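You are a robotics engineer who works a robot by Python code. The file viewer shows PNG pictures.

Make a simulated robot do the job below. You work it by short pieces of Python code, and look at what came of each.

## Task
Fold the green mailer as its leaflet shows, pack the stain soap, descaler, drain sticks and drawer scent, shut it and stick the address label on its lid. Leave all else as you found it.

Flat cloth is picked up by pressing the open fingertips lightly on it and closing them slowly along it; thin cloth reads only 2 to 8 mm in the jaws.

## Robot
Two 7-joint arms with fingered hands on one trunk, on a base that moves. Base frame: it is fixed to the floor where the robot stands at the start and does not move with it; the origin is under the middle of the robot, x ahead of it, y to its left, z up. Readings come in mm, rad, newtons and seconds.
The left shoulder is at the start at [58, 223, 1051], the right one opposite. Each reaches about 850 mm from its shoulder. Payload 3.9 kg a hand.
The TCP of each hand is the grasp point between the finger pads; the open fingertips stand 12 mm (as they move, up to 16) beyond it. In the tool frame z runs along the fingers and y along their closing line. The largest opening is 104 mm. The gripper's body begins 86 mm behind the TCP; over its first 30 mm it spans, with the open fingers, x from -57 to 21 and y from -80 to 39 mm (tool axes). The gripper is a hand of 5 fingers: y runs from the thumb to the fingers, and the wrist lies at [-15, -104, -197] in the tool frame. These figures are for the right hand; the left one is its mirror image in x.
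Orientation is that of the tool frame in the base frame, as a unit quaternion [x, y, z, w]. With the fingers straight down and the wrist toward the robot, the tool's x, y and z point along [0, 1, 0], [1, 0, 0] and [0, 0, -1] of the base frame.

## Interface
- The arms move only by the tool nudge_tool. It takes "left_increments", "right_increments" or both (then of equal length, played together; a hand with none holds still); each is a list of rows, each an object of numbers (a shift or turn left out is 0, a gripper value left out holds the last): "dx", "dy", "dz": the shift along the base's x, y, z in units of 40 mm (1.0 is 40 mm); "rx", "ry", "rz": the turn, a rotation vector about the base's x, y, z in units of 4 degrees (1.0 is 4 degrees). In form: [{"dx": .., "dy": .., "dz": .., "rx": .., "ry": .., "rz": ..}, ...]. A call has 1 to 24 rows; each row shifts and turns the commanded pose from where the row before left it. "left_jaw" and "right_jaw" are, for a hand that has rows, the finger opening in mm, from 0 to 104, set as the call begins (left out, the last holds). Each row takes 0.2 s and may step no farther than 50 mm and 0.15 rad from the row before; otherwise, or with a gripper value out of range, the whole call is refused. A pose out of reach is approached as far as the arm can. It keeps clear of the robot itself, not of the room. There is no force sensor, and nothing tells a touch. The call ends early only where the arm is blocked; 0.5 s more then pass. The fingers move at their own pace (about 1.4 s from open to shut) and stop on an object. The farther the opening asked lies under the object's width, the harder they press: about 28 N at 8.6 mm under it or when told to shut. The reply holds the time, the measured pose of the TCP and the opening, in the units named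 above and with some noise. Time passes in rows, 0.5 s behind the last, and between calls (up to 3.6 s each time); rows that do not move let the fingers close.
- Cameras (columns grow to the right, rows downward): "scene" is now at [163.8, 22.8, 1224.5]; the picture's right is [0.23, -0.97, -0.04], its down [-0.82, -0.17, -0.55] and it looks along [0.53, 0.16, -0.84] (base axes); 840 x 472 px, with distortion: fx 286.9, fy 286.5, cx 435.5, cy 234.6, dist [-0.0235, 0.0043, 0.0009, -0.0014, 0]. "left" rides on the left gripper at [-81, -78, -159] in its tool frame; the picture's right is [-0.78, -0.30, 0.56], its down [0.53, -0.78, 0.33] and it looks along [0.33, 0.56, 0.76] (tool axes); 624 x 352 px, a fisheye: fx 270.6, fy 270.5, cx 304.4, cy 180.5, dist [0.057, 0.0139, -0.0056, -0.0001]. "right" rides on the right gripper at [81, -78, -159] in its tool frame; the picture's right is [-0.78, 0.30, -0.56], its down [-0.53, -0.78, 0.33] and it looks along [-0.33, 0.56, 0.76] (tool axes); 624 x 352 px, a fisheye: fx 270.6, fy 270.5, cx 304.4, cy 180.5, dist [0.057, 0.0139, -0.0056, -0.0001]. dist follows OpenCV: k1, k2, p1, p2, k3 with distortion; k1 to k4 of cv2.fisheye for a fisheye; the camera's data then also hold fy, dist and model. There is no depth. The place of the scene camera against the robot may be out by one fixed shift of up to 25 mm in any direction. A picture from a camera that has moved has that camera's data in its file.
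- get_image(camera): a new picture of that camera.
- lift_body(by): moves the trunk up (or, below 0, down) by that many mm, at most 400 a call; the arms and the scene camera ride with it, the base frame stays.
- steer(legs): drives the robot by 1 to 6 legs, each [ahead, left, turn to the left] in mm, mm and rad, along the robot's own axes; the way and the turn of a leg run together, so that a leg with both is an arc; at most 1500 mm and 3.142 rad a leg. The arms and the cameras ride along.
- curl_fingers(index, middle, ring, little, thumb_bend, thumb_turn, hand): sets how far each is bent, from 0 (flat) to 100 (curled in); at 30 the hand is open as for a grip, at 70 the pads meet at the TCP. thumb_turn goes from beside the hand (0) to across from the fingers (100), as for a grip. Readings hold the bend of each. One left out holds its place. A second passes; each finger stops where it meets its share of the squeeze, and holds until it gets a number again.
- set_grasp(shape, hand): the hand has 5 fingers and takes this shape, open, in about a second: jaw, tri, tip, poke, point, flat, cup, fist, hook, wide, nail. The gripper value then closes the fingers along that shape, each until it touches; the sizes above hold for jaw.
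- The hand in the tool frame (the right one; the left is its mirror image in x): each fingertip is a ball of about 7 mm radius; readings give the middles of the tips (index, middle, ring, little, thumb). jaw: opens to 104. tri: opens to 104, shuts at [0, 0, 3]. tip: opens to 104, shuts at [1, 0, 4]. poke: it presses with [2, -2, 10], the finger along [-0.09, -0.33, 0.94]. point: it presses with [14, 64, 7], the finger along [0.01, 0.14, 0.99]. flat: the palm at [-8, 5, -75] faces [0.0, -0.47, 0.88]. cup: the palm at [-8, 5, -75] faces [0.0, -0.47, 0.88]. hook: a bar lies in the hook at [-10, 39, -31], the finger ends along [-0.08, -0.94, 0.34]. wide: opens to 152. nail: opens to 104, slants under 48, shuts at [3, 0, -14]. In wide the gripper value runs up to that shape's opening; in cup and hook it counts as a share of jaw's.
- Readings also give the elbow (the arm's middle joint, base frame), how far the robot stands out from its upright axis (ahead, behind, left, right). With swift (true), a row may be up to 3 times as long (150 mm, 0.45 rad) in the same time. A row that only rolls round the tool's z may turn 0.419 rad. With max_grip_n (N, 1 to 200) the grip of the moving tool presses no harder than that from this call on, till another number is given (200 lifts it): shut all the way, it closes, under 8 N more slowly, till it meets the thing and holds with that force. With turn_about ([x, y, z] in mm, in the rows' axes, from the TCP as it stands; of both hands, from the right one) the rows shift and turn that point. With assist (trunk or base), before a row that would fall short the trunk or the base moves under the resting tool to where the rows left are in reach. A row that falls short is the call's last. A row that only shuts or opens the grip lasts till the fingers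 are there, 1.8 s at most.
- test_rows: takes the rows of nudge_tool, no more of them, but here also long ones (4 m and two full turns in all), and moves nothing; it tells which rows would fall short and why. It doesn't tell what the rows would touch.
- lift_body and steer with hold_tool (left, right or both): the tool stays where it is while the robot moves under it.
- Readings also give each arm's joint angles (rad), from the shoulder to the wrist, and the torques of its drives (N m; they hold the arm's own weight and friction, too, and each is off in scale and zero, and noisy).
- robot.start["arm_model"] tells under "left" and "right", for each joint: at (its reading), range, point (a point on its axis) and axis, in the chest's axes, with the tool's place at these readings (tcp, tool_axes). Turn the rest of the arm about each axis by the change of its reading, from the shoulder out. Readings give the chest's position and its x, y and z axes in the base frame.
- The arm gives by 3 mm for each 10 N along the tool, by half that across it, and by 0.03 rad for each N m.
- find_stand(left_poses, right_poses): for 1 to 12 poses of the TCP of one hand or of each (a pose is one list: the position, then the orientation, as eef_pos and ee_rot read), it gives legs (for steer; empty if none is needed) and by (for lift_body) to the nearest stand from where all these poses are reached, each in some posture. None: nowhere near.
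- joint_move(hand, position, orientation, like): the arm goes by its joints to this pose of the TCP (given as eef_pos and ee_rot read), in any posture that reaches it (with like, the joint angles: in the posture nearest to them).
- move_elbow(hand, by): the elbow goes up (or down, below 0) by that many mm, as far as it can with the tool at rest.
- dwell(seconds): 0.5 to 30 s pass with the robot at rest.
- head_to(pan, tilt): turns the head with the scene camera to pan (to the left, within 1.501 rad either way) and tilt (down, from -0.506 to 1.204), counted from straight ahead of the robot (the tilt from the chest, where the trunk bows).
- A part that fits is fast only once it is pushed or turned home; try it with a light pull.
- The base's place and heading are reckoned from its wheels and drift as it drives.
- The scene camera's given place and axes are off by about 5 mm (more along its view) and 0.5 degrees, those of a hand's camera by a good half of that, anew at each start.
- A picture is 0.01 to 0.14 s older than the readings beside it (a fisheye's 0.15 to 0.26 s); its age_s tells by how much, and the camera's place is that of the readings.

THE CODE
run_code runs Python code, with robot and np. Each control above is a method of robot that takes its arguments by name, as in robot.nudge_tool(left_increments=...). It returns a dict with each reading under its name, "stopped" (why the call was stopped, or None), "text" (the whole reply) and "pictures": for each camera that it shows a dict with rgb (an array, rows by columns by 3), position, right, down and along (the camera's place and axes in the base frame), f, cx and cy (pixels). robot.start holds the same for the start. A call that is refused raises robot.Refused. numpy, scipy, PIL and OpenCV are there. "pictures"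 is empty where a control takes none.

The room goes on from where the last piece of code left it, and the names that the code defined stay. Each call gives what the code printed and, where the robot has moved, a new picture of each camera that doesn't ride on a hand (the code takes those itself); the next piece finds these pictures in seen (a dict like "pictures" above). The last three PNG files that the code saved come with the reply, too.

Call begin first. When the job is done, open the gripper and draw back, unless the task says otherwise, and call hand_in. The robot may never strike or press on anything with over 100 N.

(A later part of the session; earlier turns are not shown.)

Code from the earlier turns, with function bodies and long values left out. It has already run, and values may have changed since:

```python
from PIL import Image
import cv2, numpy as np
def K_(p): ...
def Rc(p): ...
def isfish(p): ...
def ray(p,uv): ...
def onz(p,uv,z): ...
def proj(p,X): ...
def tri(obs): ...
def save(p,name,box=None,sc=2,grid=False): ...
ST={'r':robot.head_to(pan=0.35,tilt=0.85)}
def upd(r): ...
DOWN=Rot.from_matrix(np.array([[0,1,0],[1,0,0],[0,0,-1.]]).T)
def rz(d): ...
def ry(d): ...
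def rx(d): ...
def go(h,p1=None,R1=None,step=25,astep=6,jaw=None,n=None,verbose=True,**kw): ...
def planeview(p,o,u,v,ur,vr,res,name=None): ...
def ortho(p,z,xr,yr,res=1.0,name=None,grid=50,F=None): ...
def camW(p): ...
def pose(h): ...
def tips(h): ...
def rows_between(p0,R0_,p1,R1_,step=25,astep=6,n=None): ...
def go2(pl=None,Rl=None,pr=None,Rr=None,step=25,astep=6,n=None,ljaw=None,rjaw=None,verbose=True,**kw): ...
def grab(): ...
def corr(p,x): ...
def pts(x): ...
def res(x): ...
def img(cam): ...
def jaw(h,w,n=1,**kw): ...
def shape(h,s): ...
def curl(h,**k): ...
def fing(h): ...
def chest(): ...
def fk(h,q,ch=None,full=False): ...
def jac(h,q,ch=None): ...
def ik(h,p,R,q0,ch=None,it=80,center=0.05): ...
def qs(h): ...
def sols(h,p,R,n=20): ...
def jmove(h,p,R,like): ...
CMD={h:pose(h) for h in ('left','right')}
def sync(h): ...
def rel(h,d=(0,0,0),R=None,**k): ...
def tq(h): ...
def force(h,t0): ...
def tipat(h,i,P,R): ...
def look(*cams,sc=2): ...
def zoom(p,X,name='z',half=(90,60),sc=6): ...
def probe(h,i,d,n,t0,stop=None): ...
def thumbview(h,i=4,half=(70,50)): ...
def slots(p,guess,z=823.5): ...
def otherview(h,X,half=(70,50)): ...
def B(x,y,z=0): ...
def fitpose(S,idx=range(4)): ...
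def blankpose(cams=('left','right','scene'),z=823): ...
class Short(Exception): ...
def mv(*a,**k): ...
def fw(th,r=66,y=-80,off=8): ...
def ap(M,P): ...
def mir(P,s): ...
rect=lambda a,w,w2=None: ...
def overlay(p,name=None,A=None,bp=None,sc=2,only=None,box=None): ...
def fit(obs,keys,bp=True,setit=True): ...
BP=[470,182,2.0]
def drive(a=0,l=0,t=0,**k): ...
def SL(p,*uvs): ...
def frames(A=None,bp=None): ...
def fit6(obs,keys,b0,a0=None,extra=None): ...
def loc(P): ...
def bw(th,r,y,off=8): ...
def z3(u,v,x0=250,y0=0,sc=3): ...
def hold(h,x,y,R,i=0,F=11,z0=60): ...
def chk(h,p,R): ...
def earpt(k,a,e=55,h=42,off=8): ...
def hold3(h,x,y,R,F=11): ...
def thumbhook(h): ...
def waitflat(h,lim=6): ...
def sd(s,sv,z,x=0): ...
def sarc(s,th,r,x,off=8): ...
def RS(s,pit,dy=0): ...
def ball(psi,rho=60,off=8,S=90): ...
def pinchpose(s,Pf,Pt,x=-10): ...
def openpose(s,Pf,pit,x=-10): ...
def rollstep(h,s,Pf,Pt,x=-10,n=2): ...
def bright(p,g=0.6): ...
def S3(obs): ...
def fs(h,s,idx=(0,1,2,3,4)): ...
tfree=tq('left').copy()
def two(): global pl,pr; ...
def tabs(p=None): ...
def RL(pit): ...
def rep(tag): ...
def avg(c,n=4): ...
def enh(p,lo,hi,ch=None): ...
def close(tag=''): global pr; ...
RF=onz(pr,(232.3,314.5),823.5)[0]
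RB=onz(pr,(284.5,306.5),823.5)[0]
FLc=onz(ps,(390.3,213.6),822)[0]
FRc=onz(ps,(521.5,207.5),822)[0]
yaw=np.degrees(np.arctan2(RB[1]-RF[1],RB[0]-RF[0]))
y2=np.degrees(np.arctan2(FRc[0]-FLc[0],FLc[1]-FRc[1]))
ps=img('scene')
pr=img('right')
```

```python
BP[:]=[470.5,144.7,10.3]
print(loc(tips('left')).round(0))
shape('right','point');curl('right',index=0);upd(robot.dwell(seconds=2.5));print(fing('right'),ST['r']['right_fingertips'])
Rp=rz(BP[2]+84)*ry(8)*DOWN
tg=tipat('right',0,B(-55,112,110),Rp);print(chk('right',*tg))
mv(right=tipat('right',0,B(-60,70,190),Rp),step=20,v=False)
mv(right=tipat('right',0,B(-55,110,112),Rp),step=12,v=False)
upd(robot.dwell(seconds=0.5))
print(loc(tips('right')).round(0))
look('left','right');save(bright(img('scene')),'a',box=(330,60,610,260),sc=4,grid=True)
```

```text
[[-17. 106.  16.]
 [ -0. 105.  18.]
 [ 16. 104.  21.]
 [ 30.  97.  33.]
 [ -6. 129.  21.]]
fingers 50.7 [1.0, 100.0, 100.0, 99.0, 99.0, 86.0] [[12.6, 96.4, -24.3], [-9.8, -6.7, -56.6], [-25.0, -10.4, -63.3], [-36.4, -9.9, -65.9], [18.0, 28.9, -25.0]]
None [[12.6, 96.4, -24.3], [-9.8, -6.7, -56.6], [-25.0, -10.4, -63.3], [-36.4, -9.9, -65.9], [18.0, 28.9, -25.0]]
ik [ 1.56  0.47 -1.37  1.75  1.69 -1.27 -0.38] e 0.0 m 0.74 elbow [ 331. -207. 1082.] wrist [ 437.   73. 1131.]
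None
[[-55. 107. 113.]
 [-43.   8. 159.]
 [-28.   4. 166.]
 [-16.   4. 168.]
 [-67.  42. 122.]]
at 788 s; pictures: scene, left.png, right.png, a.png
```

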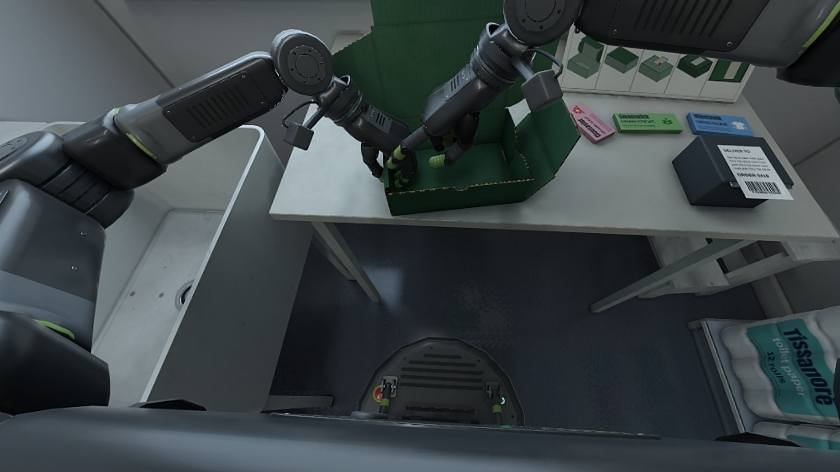

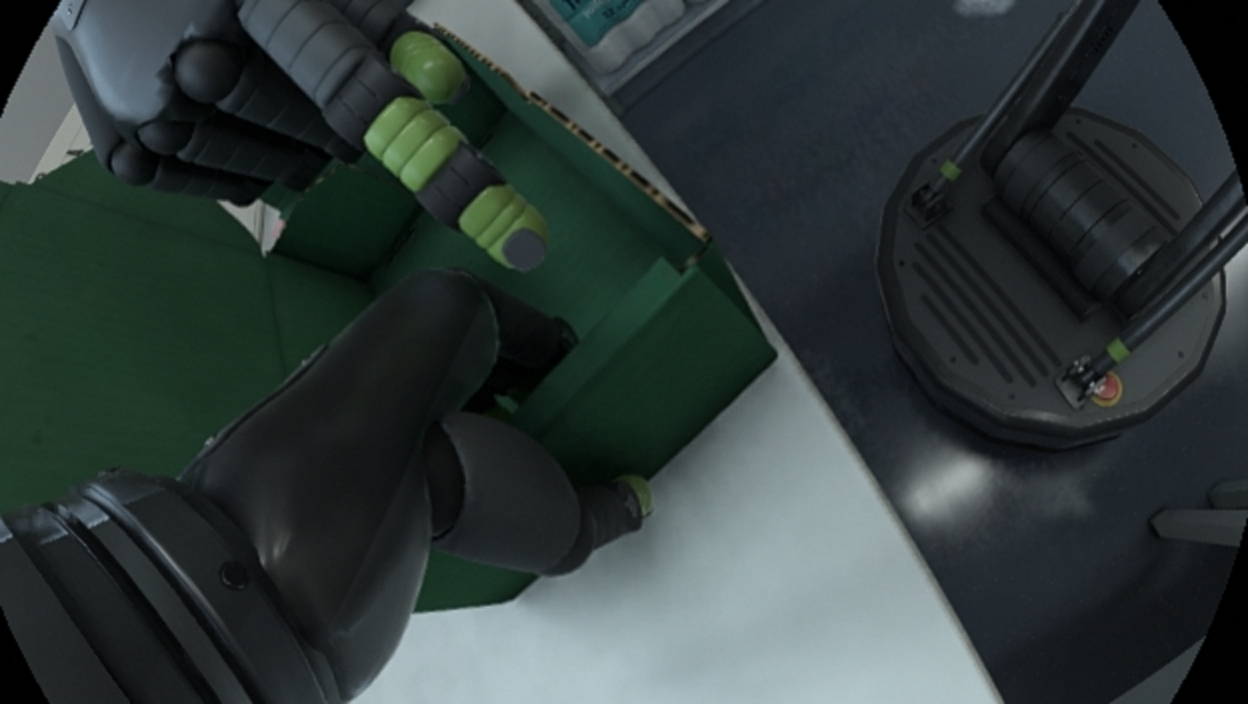

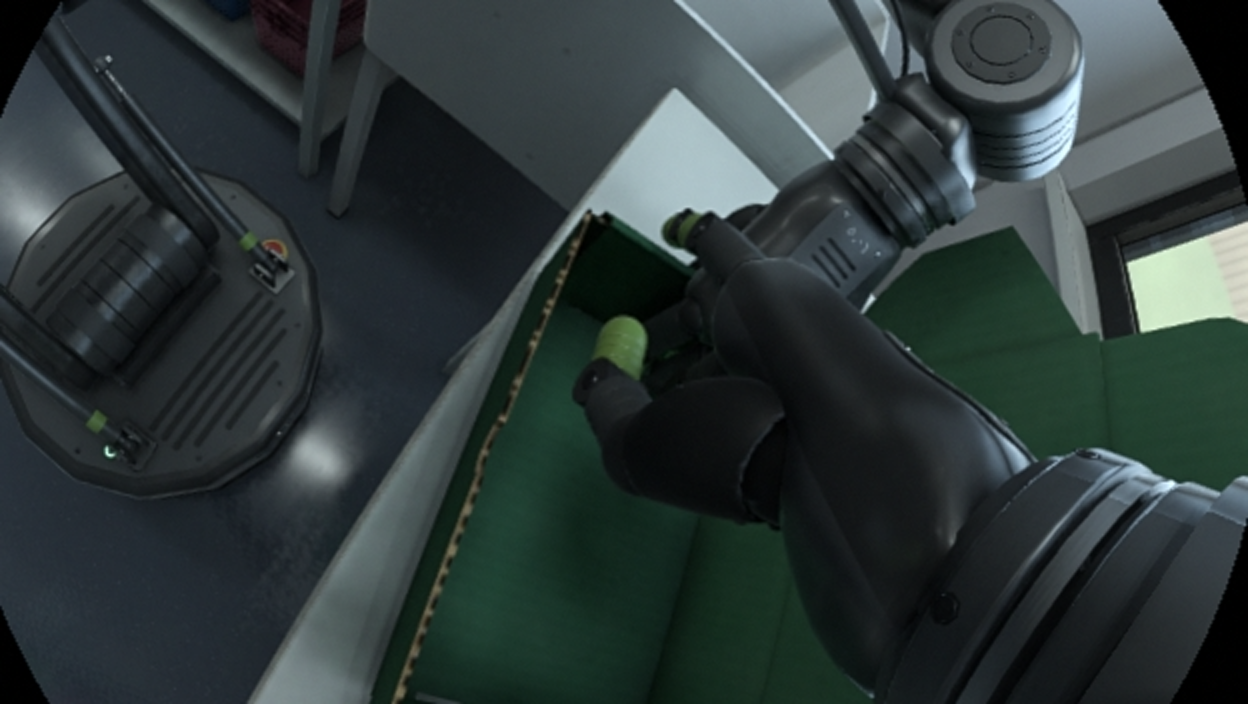

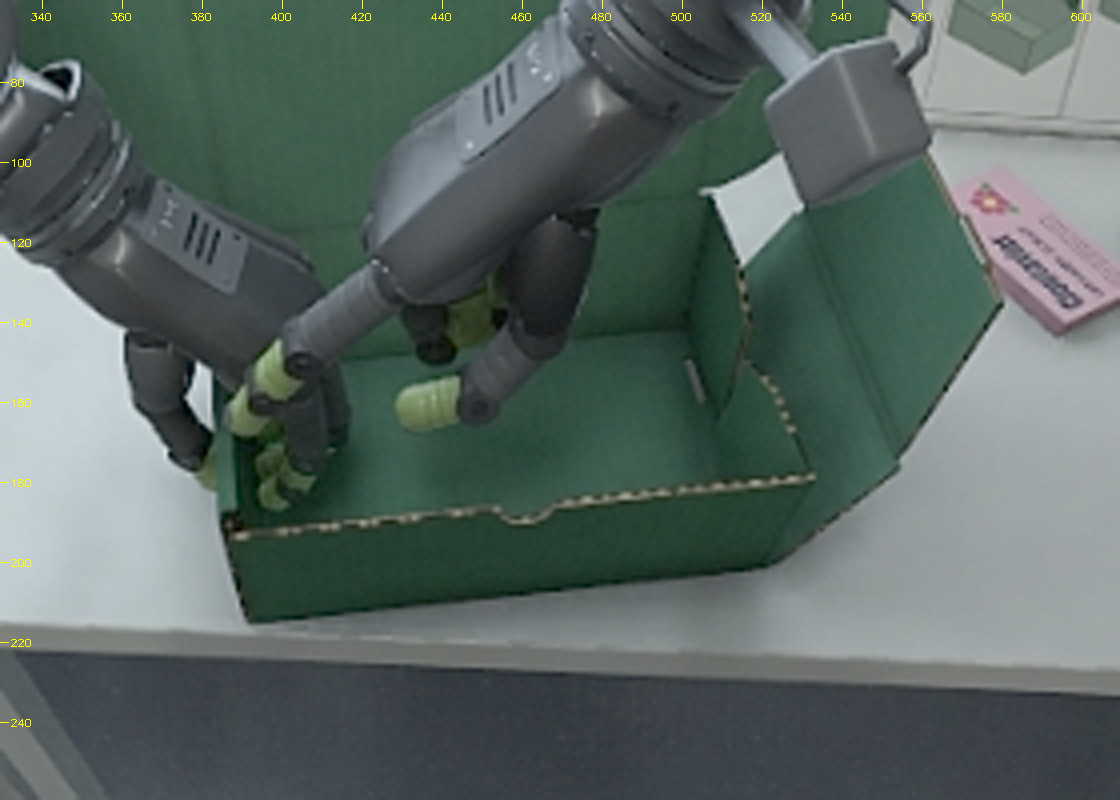

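```python
pl=img('left');ps=img('scene');pr=img('right')
print(loc(tri([(pl,(332,129)),(ps,(389,187))])[0]),loc(tri([(pl,(344,137)),(ps,(384.5,187.3))])[0]),loc(onz(pl,(388,177),822)),loc(onz(pl,(326,240),822)))
for uv in ((332,129),(258,206)): print(loc(onz(pl,uv,822+82)),loc(onz(pl,uv,822+79)))
mv(right=tipat('right',0,B(-53,118,96),Rp),step=6,v=False);upd(robot.dwell(seconds=0.5))
tr=tq('right').copy();print(loc(tips('right'))[0])
pl=img('left');save(bright(pl),'a',box=(230,70,400,240),sc=5,grid=True)
save(bright(img('scene')),'b',box=(350,130,450,230),sc=8,grid=True)
```

```text
[-71.401 117.173  75.928] [-72.022 124.883  75.901] [[-74.455 125.282   0.   ]] [[ -8.263 127.591   0.   ]]
[[-71.031 121.236  82.   ]] [[-71.008 118.945  79.   ]]
[[-16.887 120.844  82.   ]] [[-15.29  118.541  79.   ]]
[-53.132 115.766  96.605]
at 790 s; pictures: scene, a.png, b.png
```

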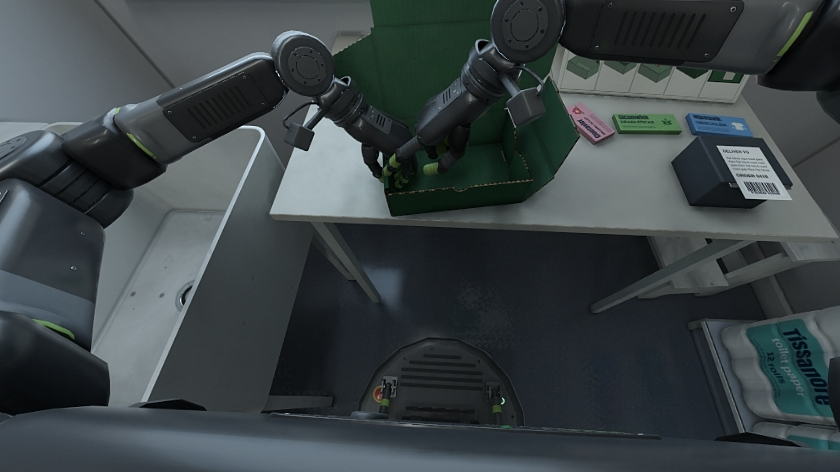

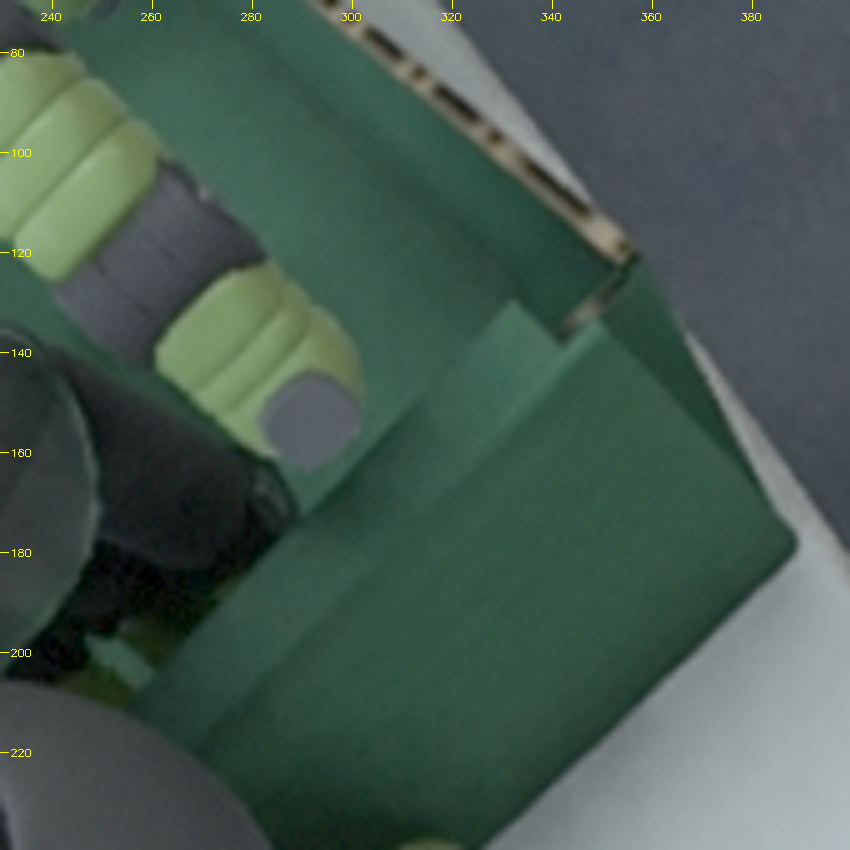

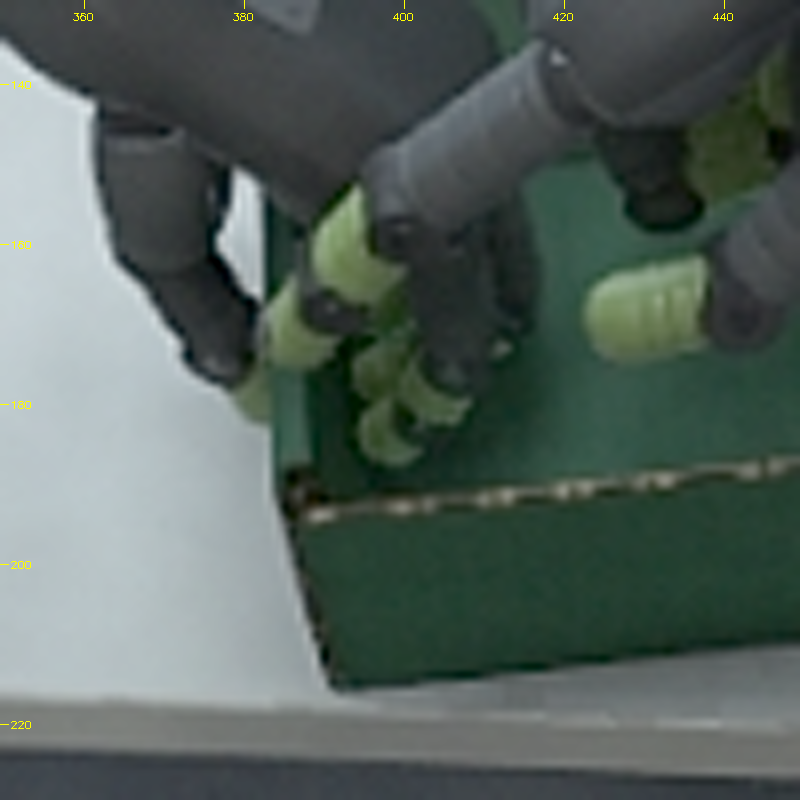

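```python
o_=rz(BP[2]).apply([0,1,0])
rel('right',o_*4+[0,0,-4],v=False)
ims=[]
for k in range(14):
    rel('right',(0,0,-2.5),v=False);f=force('right',tr)
    print(loc(tips('right'))[0].round(1),f.round(1),ST['r']['right_fingertips'][0],fs('left',1,(0,4)))
    if k%3==0 or f[2]>24:
        pl=img('left');ims.append(cv2.resize(bright(pl)['rgb'][105:215,265:375],None,fx=4,fy=4,interpolation=cv2.INTER_CUBIC))
    if f[2]>24 or loc(tips('right'))[0][2]<78: break
while len(ims)%3: ims.append(ims[-1]*0)
Image.fromarray(np.vstack([np.hstack(ims[i:i+3]) for i in range(0,len(ims),3)])).save('a.png')
save(bright(img('right')),'b',box=(250,80,400,200),sc=6,grid=True)
```

```text
[-51.3 120.7  89.9] [-0.2 -0.6  1.3] [12.5, 95.8, -25.2] [(14, 17), (-12, 20)]
[-52.6 120.1  90.1] [ 0.1 -0.5  1.7] [12.5, 95.8, -25.2] [(14, 17), (-12, 20)]
[-50.8 121.9  85.9] [-0.2  0.3  4.4] [11.0, 96.9, -25.1] [(14, 17), (-12, 20)]
[-51.3 124.   87.3] [0.4 0.4 5. ] [12.0, 98.0, -26.3] [(14, 17), (-11, 20)]
[-51.1 125.9  84.1] [-0.2  0.4  1.7] [10.7, 100.9, -30.9] [(14, 17), (-11, 20)]
[-52.8 125.8  83.6] [0.5 2.9 7.6] [14.0, 98.6, -26.8] [(14, 17), (-12, 20)]
[-50.7 126.5  82.5] [-0.6  5.1  8.5] [10.8, 97.5, -26.9] [(14, 17), (-12, 20)]
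[-52.6 124.1  75.9] [-0.6  4.1  7.8] [12.8, 96.2, -23.8] [(15, 17), (-12, 20)]
at 795 s; pictures: scene, a.png, b.png
```

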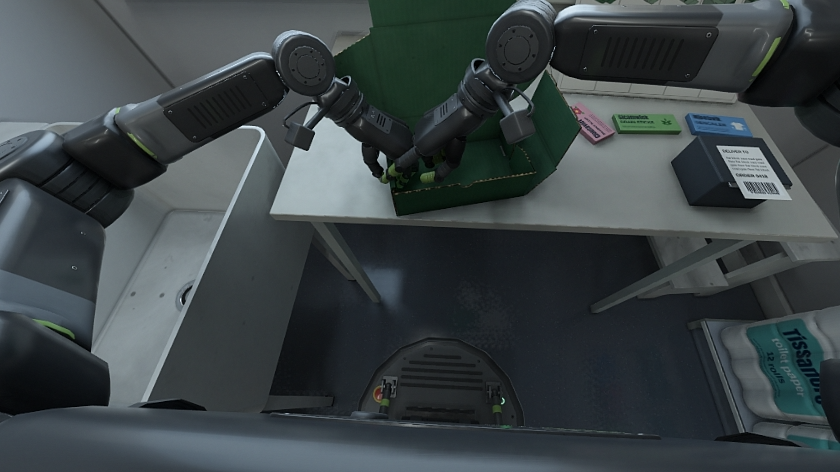

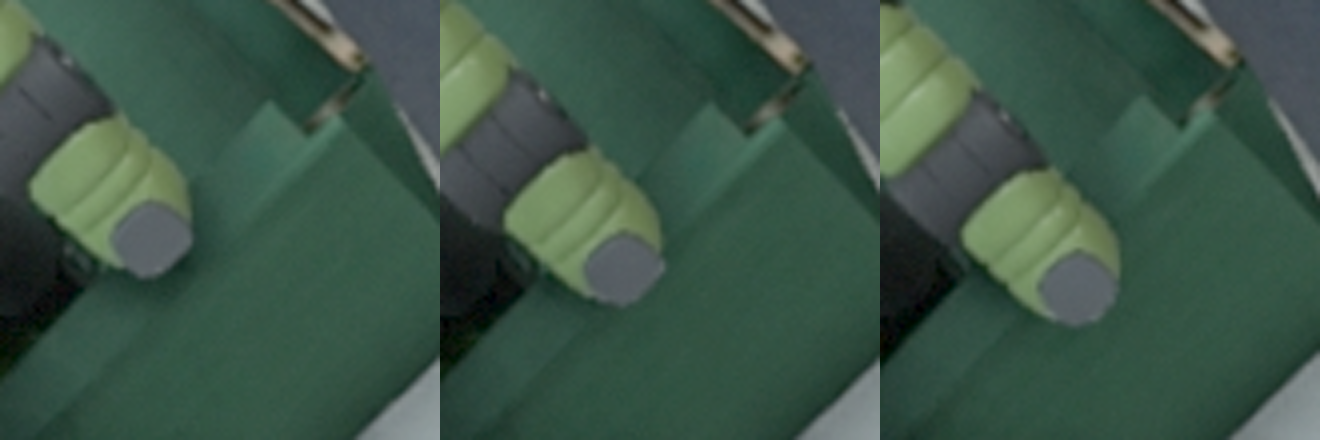

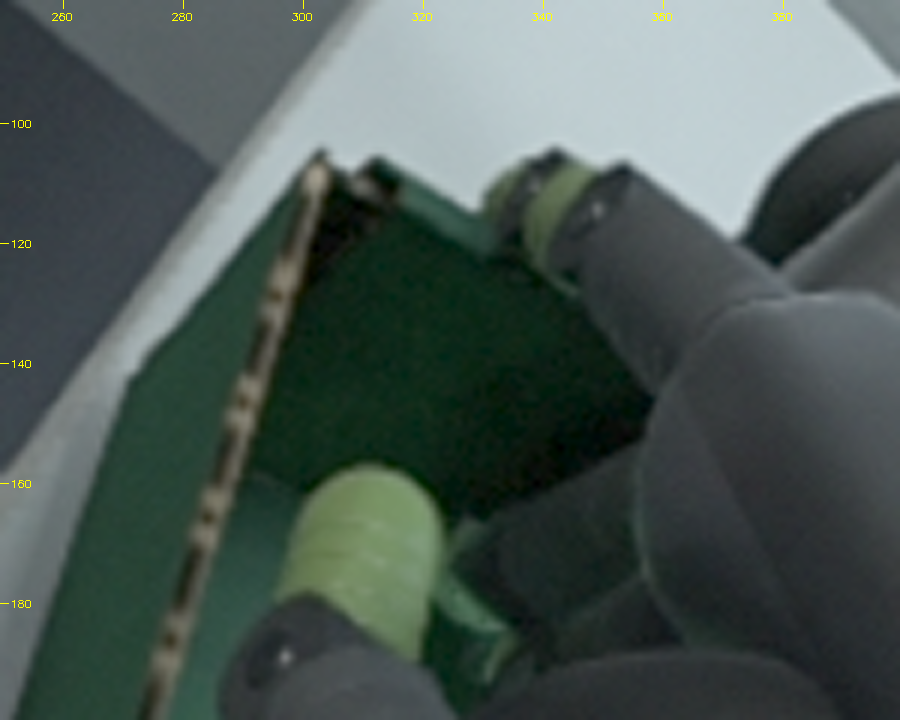

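```python
mv(right=(CMD['right'][0]+[0,0,35],Rp),step=8,v=False)
mv(right=tipat('right',0,B(-45,20,150),Rp),step=20,v=False)
jaw('left',9,4)
Rl=rz(-9)*CMD['left'][1]
mv(left=(CMD['left'][0]+[10,0,0],Rl),step=4,astep=1,v=False)
jaw('left',13,4);upd(robot.dwell(seconds=2))
ps=img('scene');pr=img('right');pl=img('left')
save(bright(ps),'a',box=(330,60,610,260),sc=4,grid=True);save(bright(pr),'b',sc=2,grid=40);save(bright(pl),'c',box=(230,70,420,260),sc=5,grid=True)
print(tips('left'),ST['r']['left_grip_width'])
```

```text
[[442.331 247.794 839.152]
 [460.129 245.476 838.886]
 [476.857 247.279 842.902]
 [490.108 240.937 854.957]
 [455.003 275.993 842.928]] 12.1
at 806 s; pictures: scene, a.png, b.png, c.png
```

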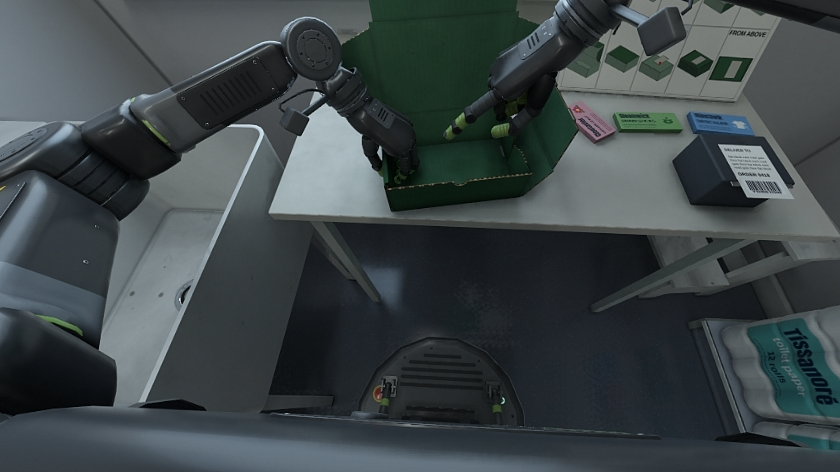

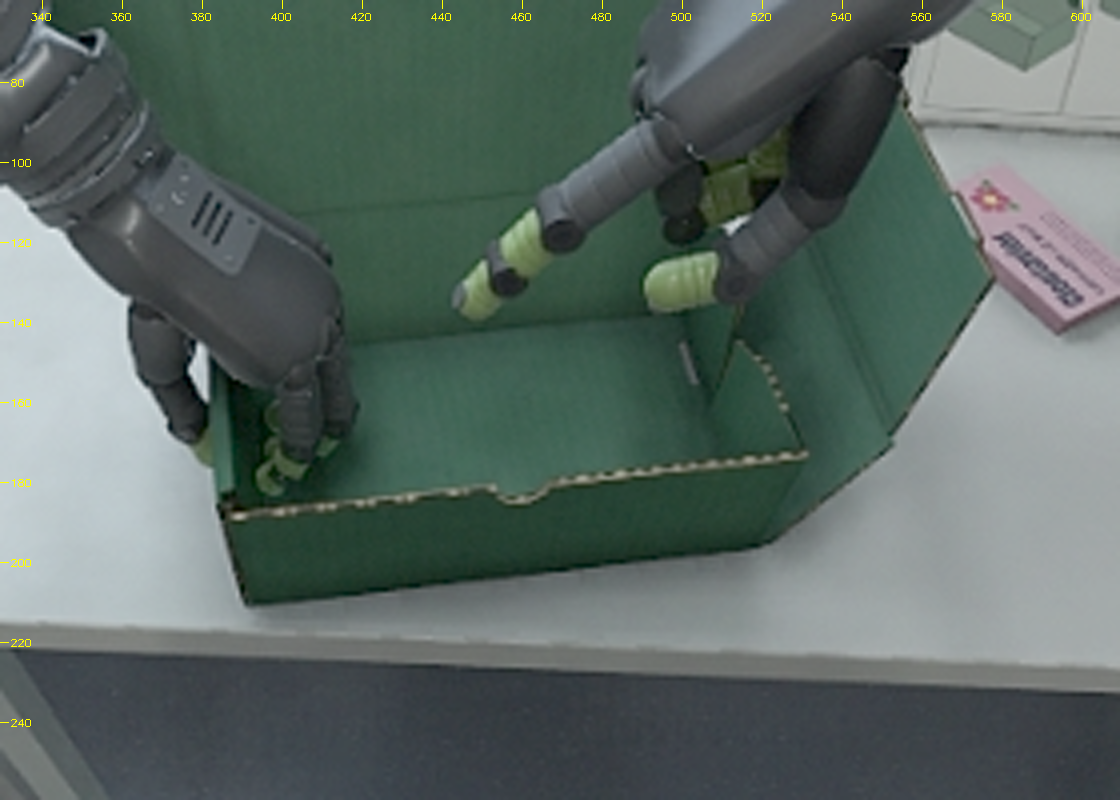

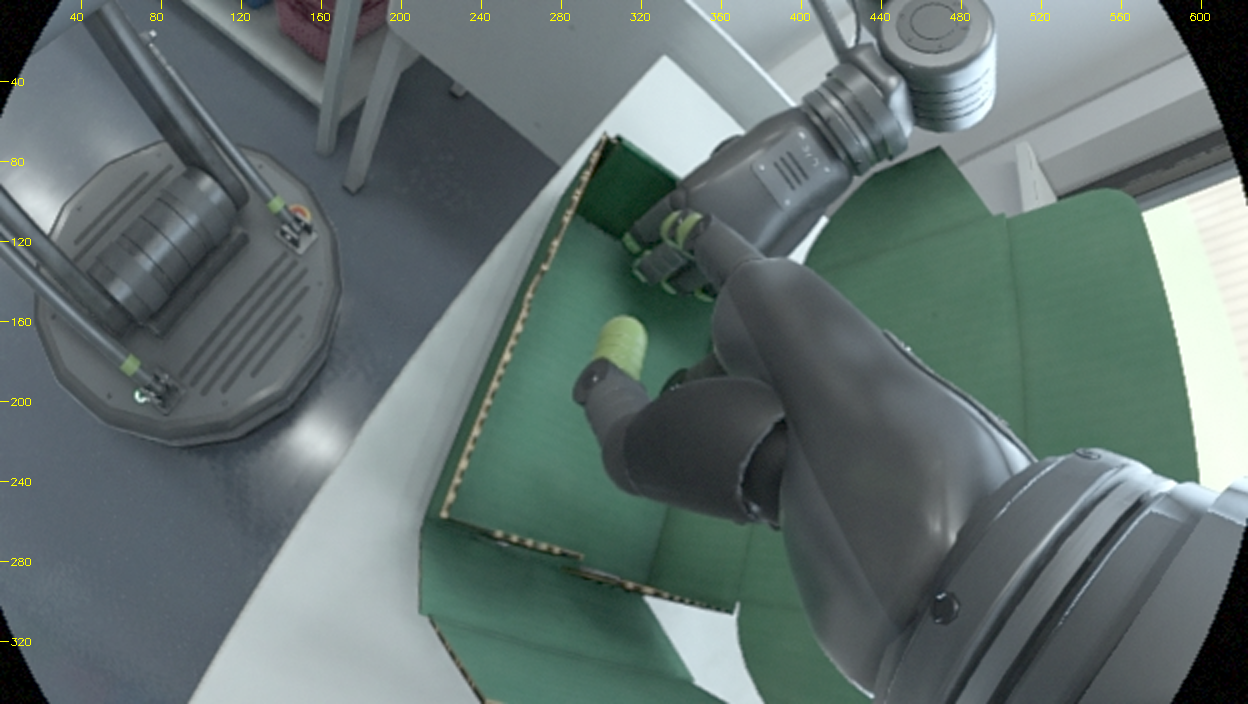

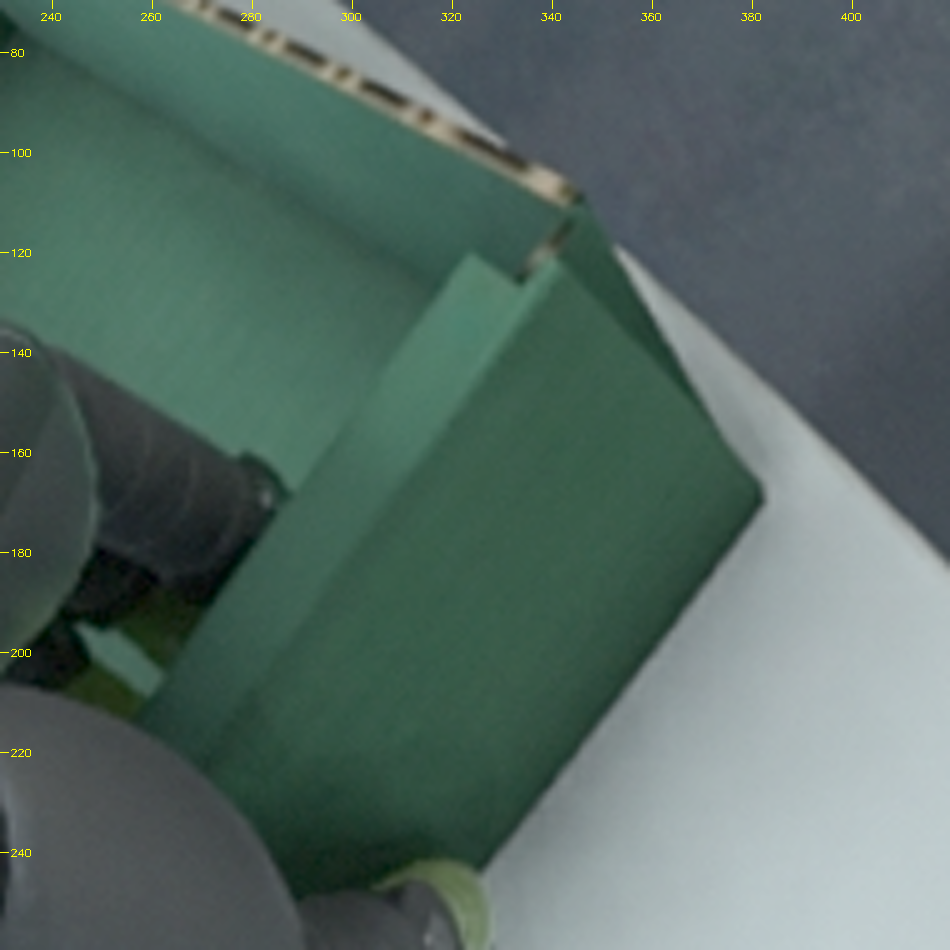

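```python
def BPs(p,uvL,uvR):
    a=onz(p,uvL,822)[0];b=onz(p,uvR,822)[0];yaw=np.degrees(np.arctan2(b[0]-a[0],a[1]-b[1]))
    c=(a+b)/2+rz(yaw).apply([76.5,0,0]);return [round(c[0],1),round(c[1],1),round(yaw,1)],np.linalg.norm(a-b)
r_=BPs(ps,(391,210.2),(521.5,195.5));print(r_);BP[:]=r_[0]
print(loc(onz(pl,(383,169),822)),loc(onz(pl,(327,243),822)),loc(onz(ps,(501.7,150),823.5)),loc(tips('left')).round(0))
Rp=rz(BP[2]+88)*ry(8)*DOWN
mv(right=tipat('right',0,B(-48,70,110),Rp),step=15,v=False)
mv(right=tipat('right',0,B(-48,80,35),Rp),step=10,v=False);upd(robot.dwell(seconds=0.5))
print(loc(tips('right')).round(0))
pr=avg('right');save(bright(pr,0.5),'a',box=(220,40,420,220),sc=5,grid=True);save(bright(img('scene')),'b',box=(330,60,610,260),sc=4,grid=True)
```

```text
([np.float64(479.2), np.float64(148.1), np.float64(10.5)], np.float64(245.8021196938181))
[[-74.73  124.427   0.   ]] [[ -4.577 125.261   0.   ]] [[  38.93  -112.355    1.5  ]] [[-18. 105.  17.]
 [ -1.  99.  17.]
 [ 16.  98.  21.]
 [ 28.  89.  33.]
 [ -0. 130.  21.]]
[[-48.  80.  34.]
 [-29. -18.  80.]
 [-14. -21.  87.]
 [ -3. -21.  89.]
 [-56.  14.  43.]]
at 811 s; pictures: scene, a.png, b.png
```

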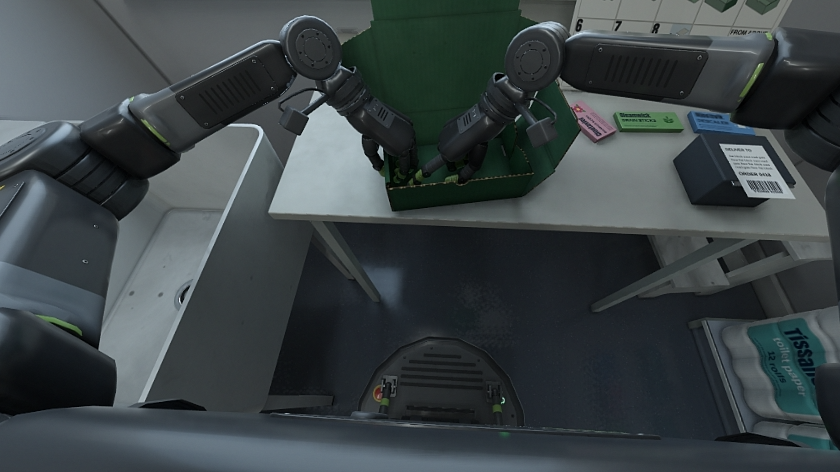

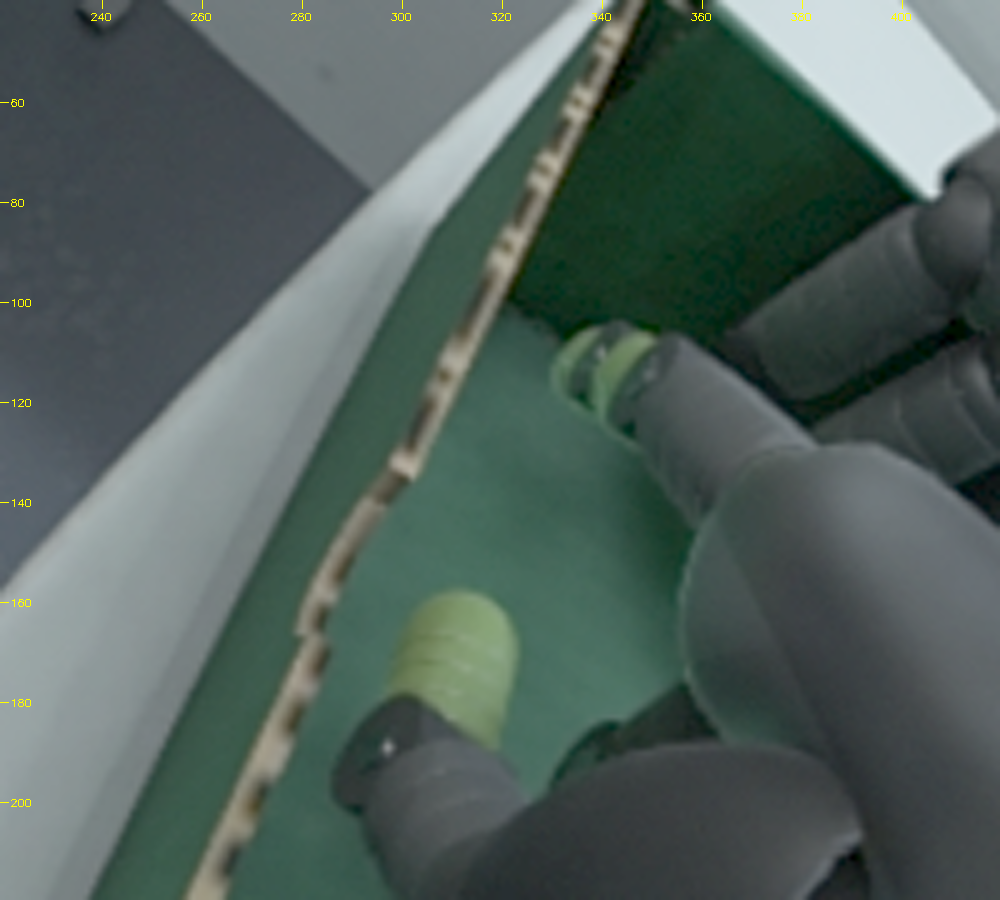

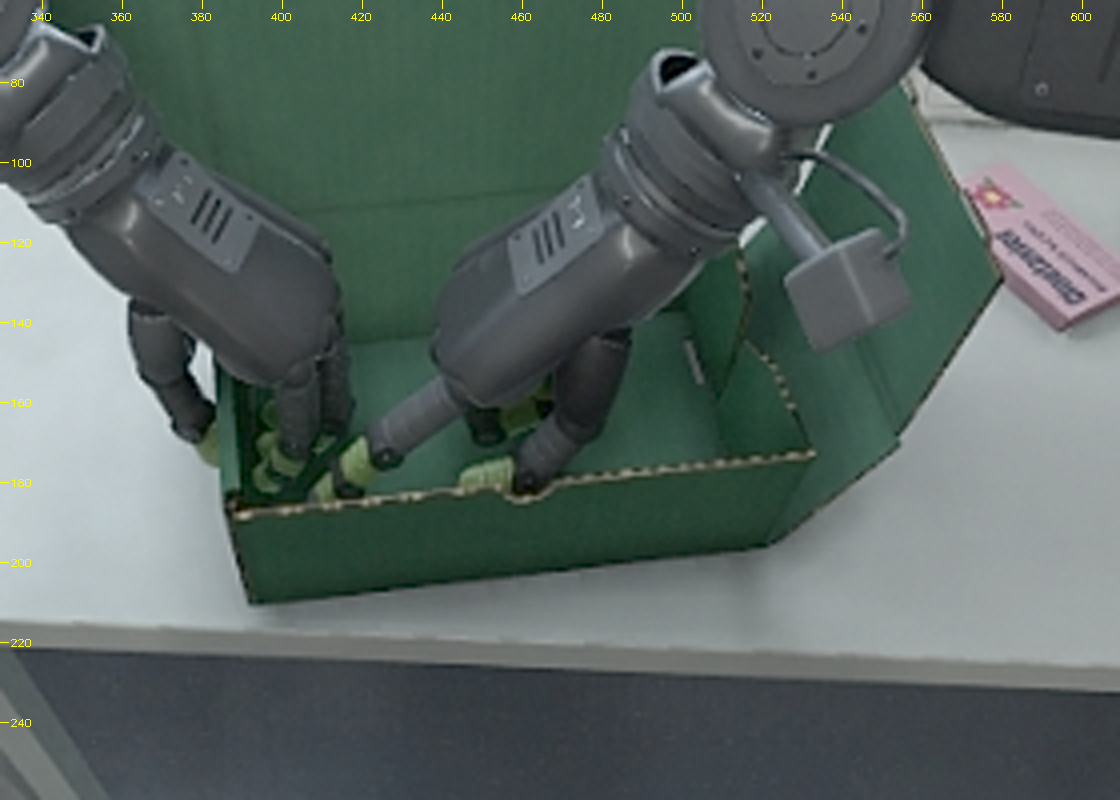

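```python
print(loc(tips('left')).round(0))
mv(right=tipat('right',0,B(-48,97,16),Rp),step=5,v=False);tr=tq('right').copy()
for k in range(5):
    rel('right',(0,0,-2.5),v=False);f=force('right',tr);print(loc(tips('right'))[0].round(1),f.round(1))
    if f[2]>2.5: break
ims=[]
def rv(): 
    global pr
    pr=avg('right',3);ims.append(cv2.resize(bright(pr,0.5)['rgb'][20:150,290:420],None,fx=4,fy=4,interpolation=cv2.INTER_CUBIC))
rv()
for w in (20,30):
    jaw('left',w,4);rv();print(fs('left',1),loc(tips('right'))[0].round(1),force('right',tr).round(1))
Image.fromarray(np.hstack(ims)).save('a.png');save(bright(img('scene')),'b',box=(350,130,450,230),sc=8,grid=True)
save(bright(img('left')),'c',box=(230,70,420,260),sc=5,grid=True)
```

```text
[[-17. 106.  17.]
 [ -1. 103.  18.]
 [ 16.  98.  21.]
 [ 29.  90.  33.]
 [ -1. 128.  20.]]
[-48.3  95.   12.5] [-0.2  0.2 -0. ]
[-48.2  96.1  10.4] [ 0.1 -0.2  0.4]
[-48.2  95.1   9. ] [-0.1 -0.2  0.8]
[-48.1  96.9   6.4] [0.1 0.3 1.1]
[-46.6  96.3   6. ] [0.2 0.5 3.1]
[(20, 16), (24, 18), (27, 21), (35, 32), (-13, 21)] [-47.8  96.7   6.8] [0.3 2.4 3.8]
[(22, 17), (29, 17), (35, 21), (44, 32), (-17, 22)] [-48.5 102.2  10.2] [ 0.3  0.1 -0.6]
at 820 s; pictures: scene, a.png, b.png, c.png
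```

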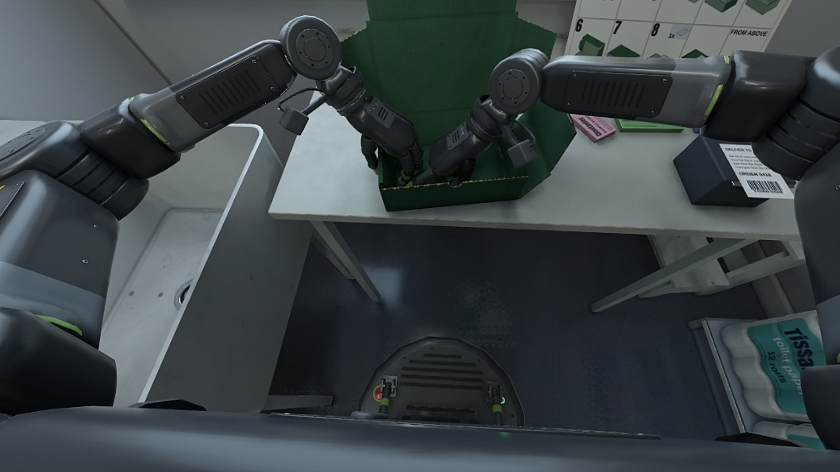

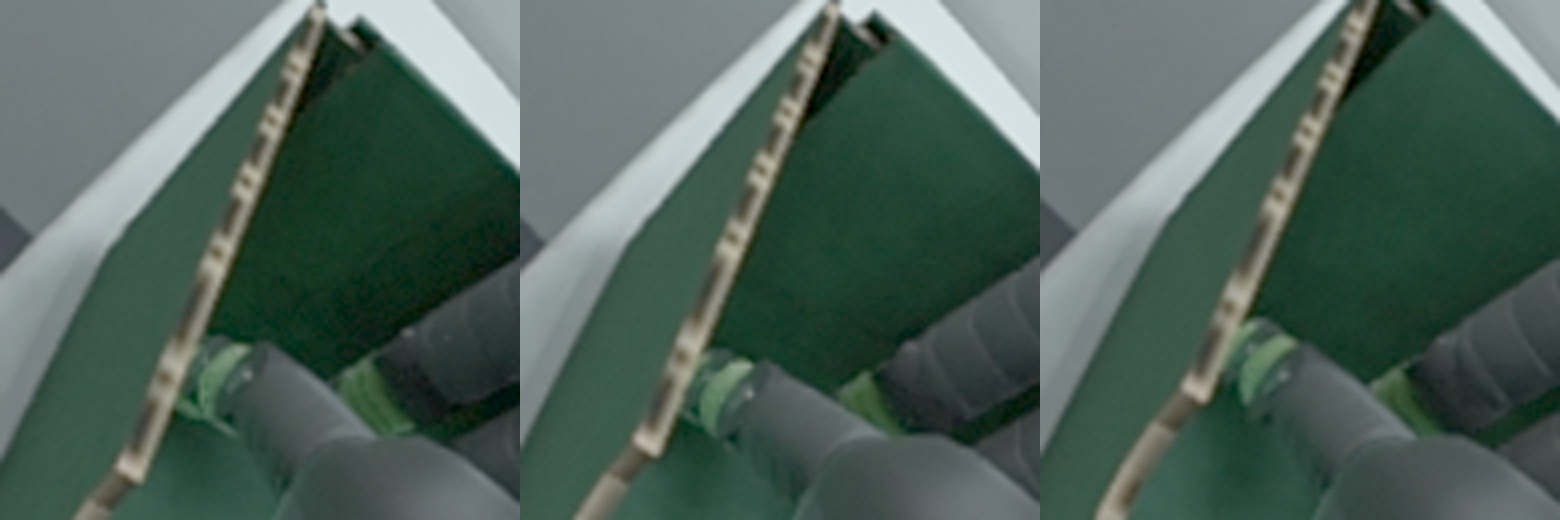

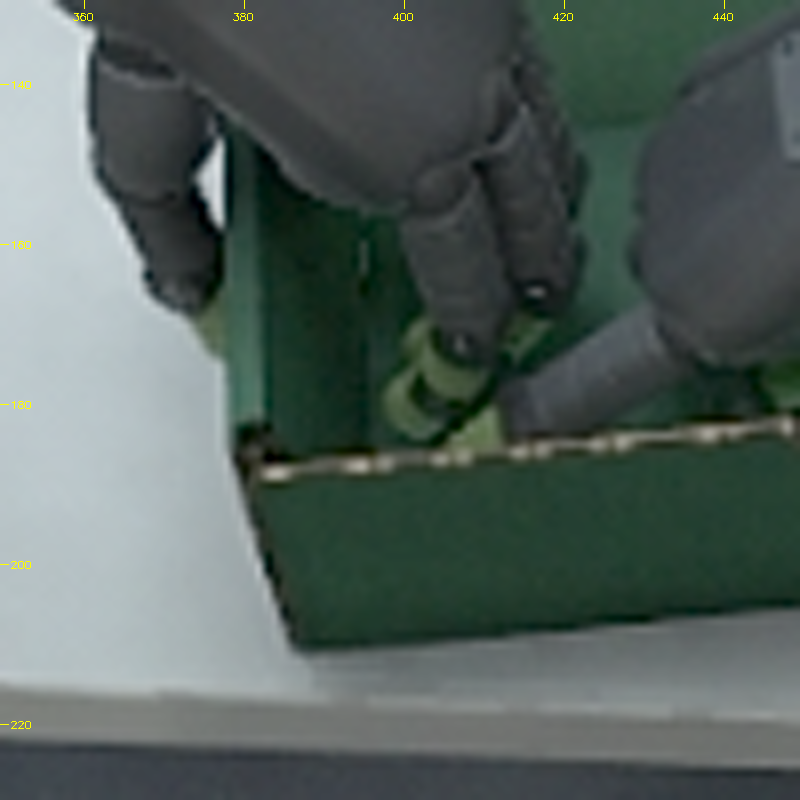

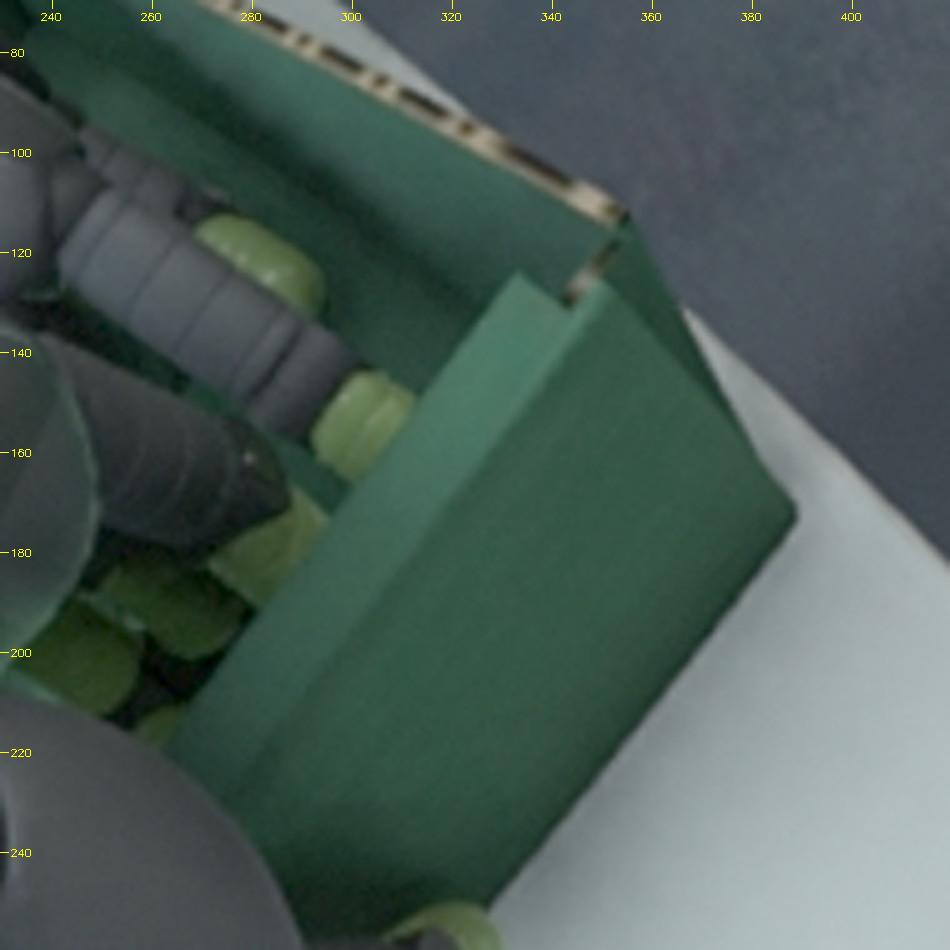

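```python
mv(right=tipat('right',0,B(-46,80,30),Rp),step=6,v=False)
mv(right=tipat('right',0,B(-44,55,130),Rp),step=15,v=False)
jaw('left',60,4)
mv(left=(CMD['left'][0]+[0,6,105],CMD['left'][1]),step=12,v=False)
shape('right','tri');jaw('right',30,3)
ps=img('scene');pr=avg('right');pl=avg('left')
save(bright(ps),'a',box=(330,60,610,260),sc=4,grid=True);save(bright(pr),'b',sc=2,grid=40);save(bright(pl),'c',box=(200,70,420,290),sc=4,grid=True)
```

```text
at 830 s; pictures: scene, a.png, b.png, c.png
```

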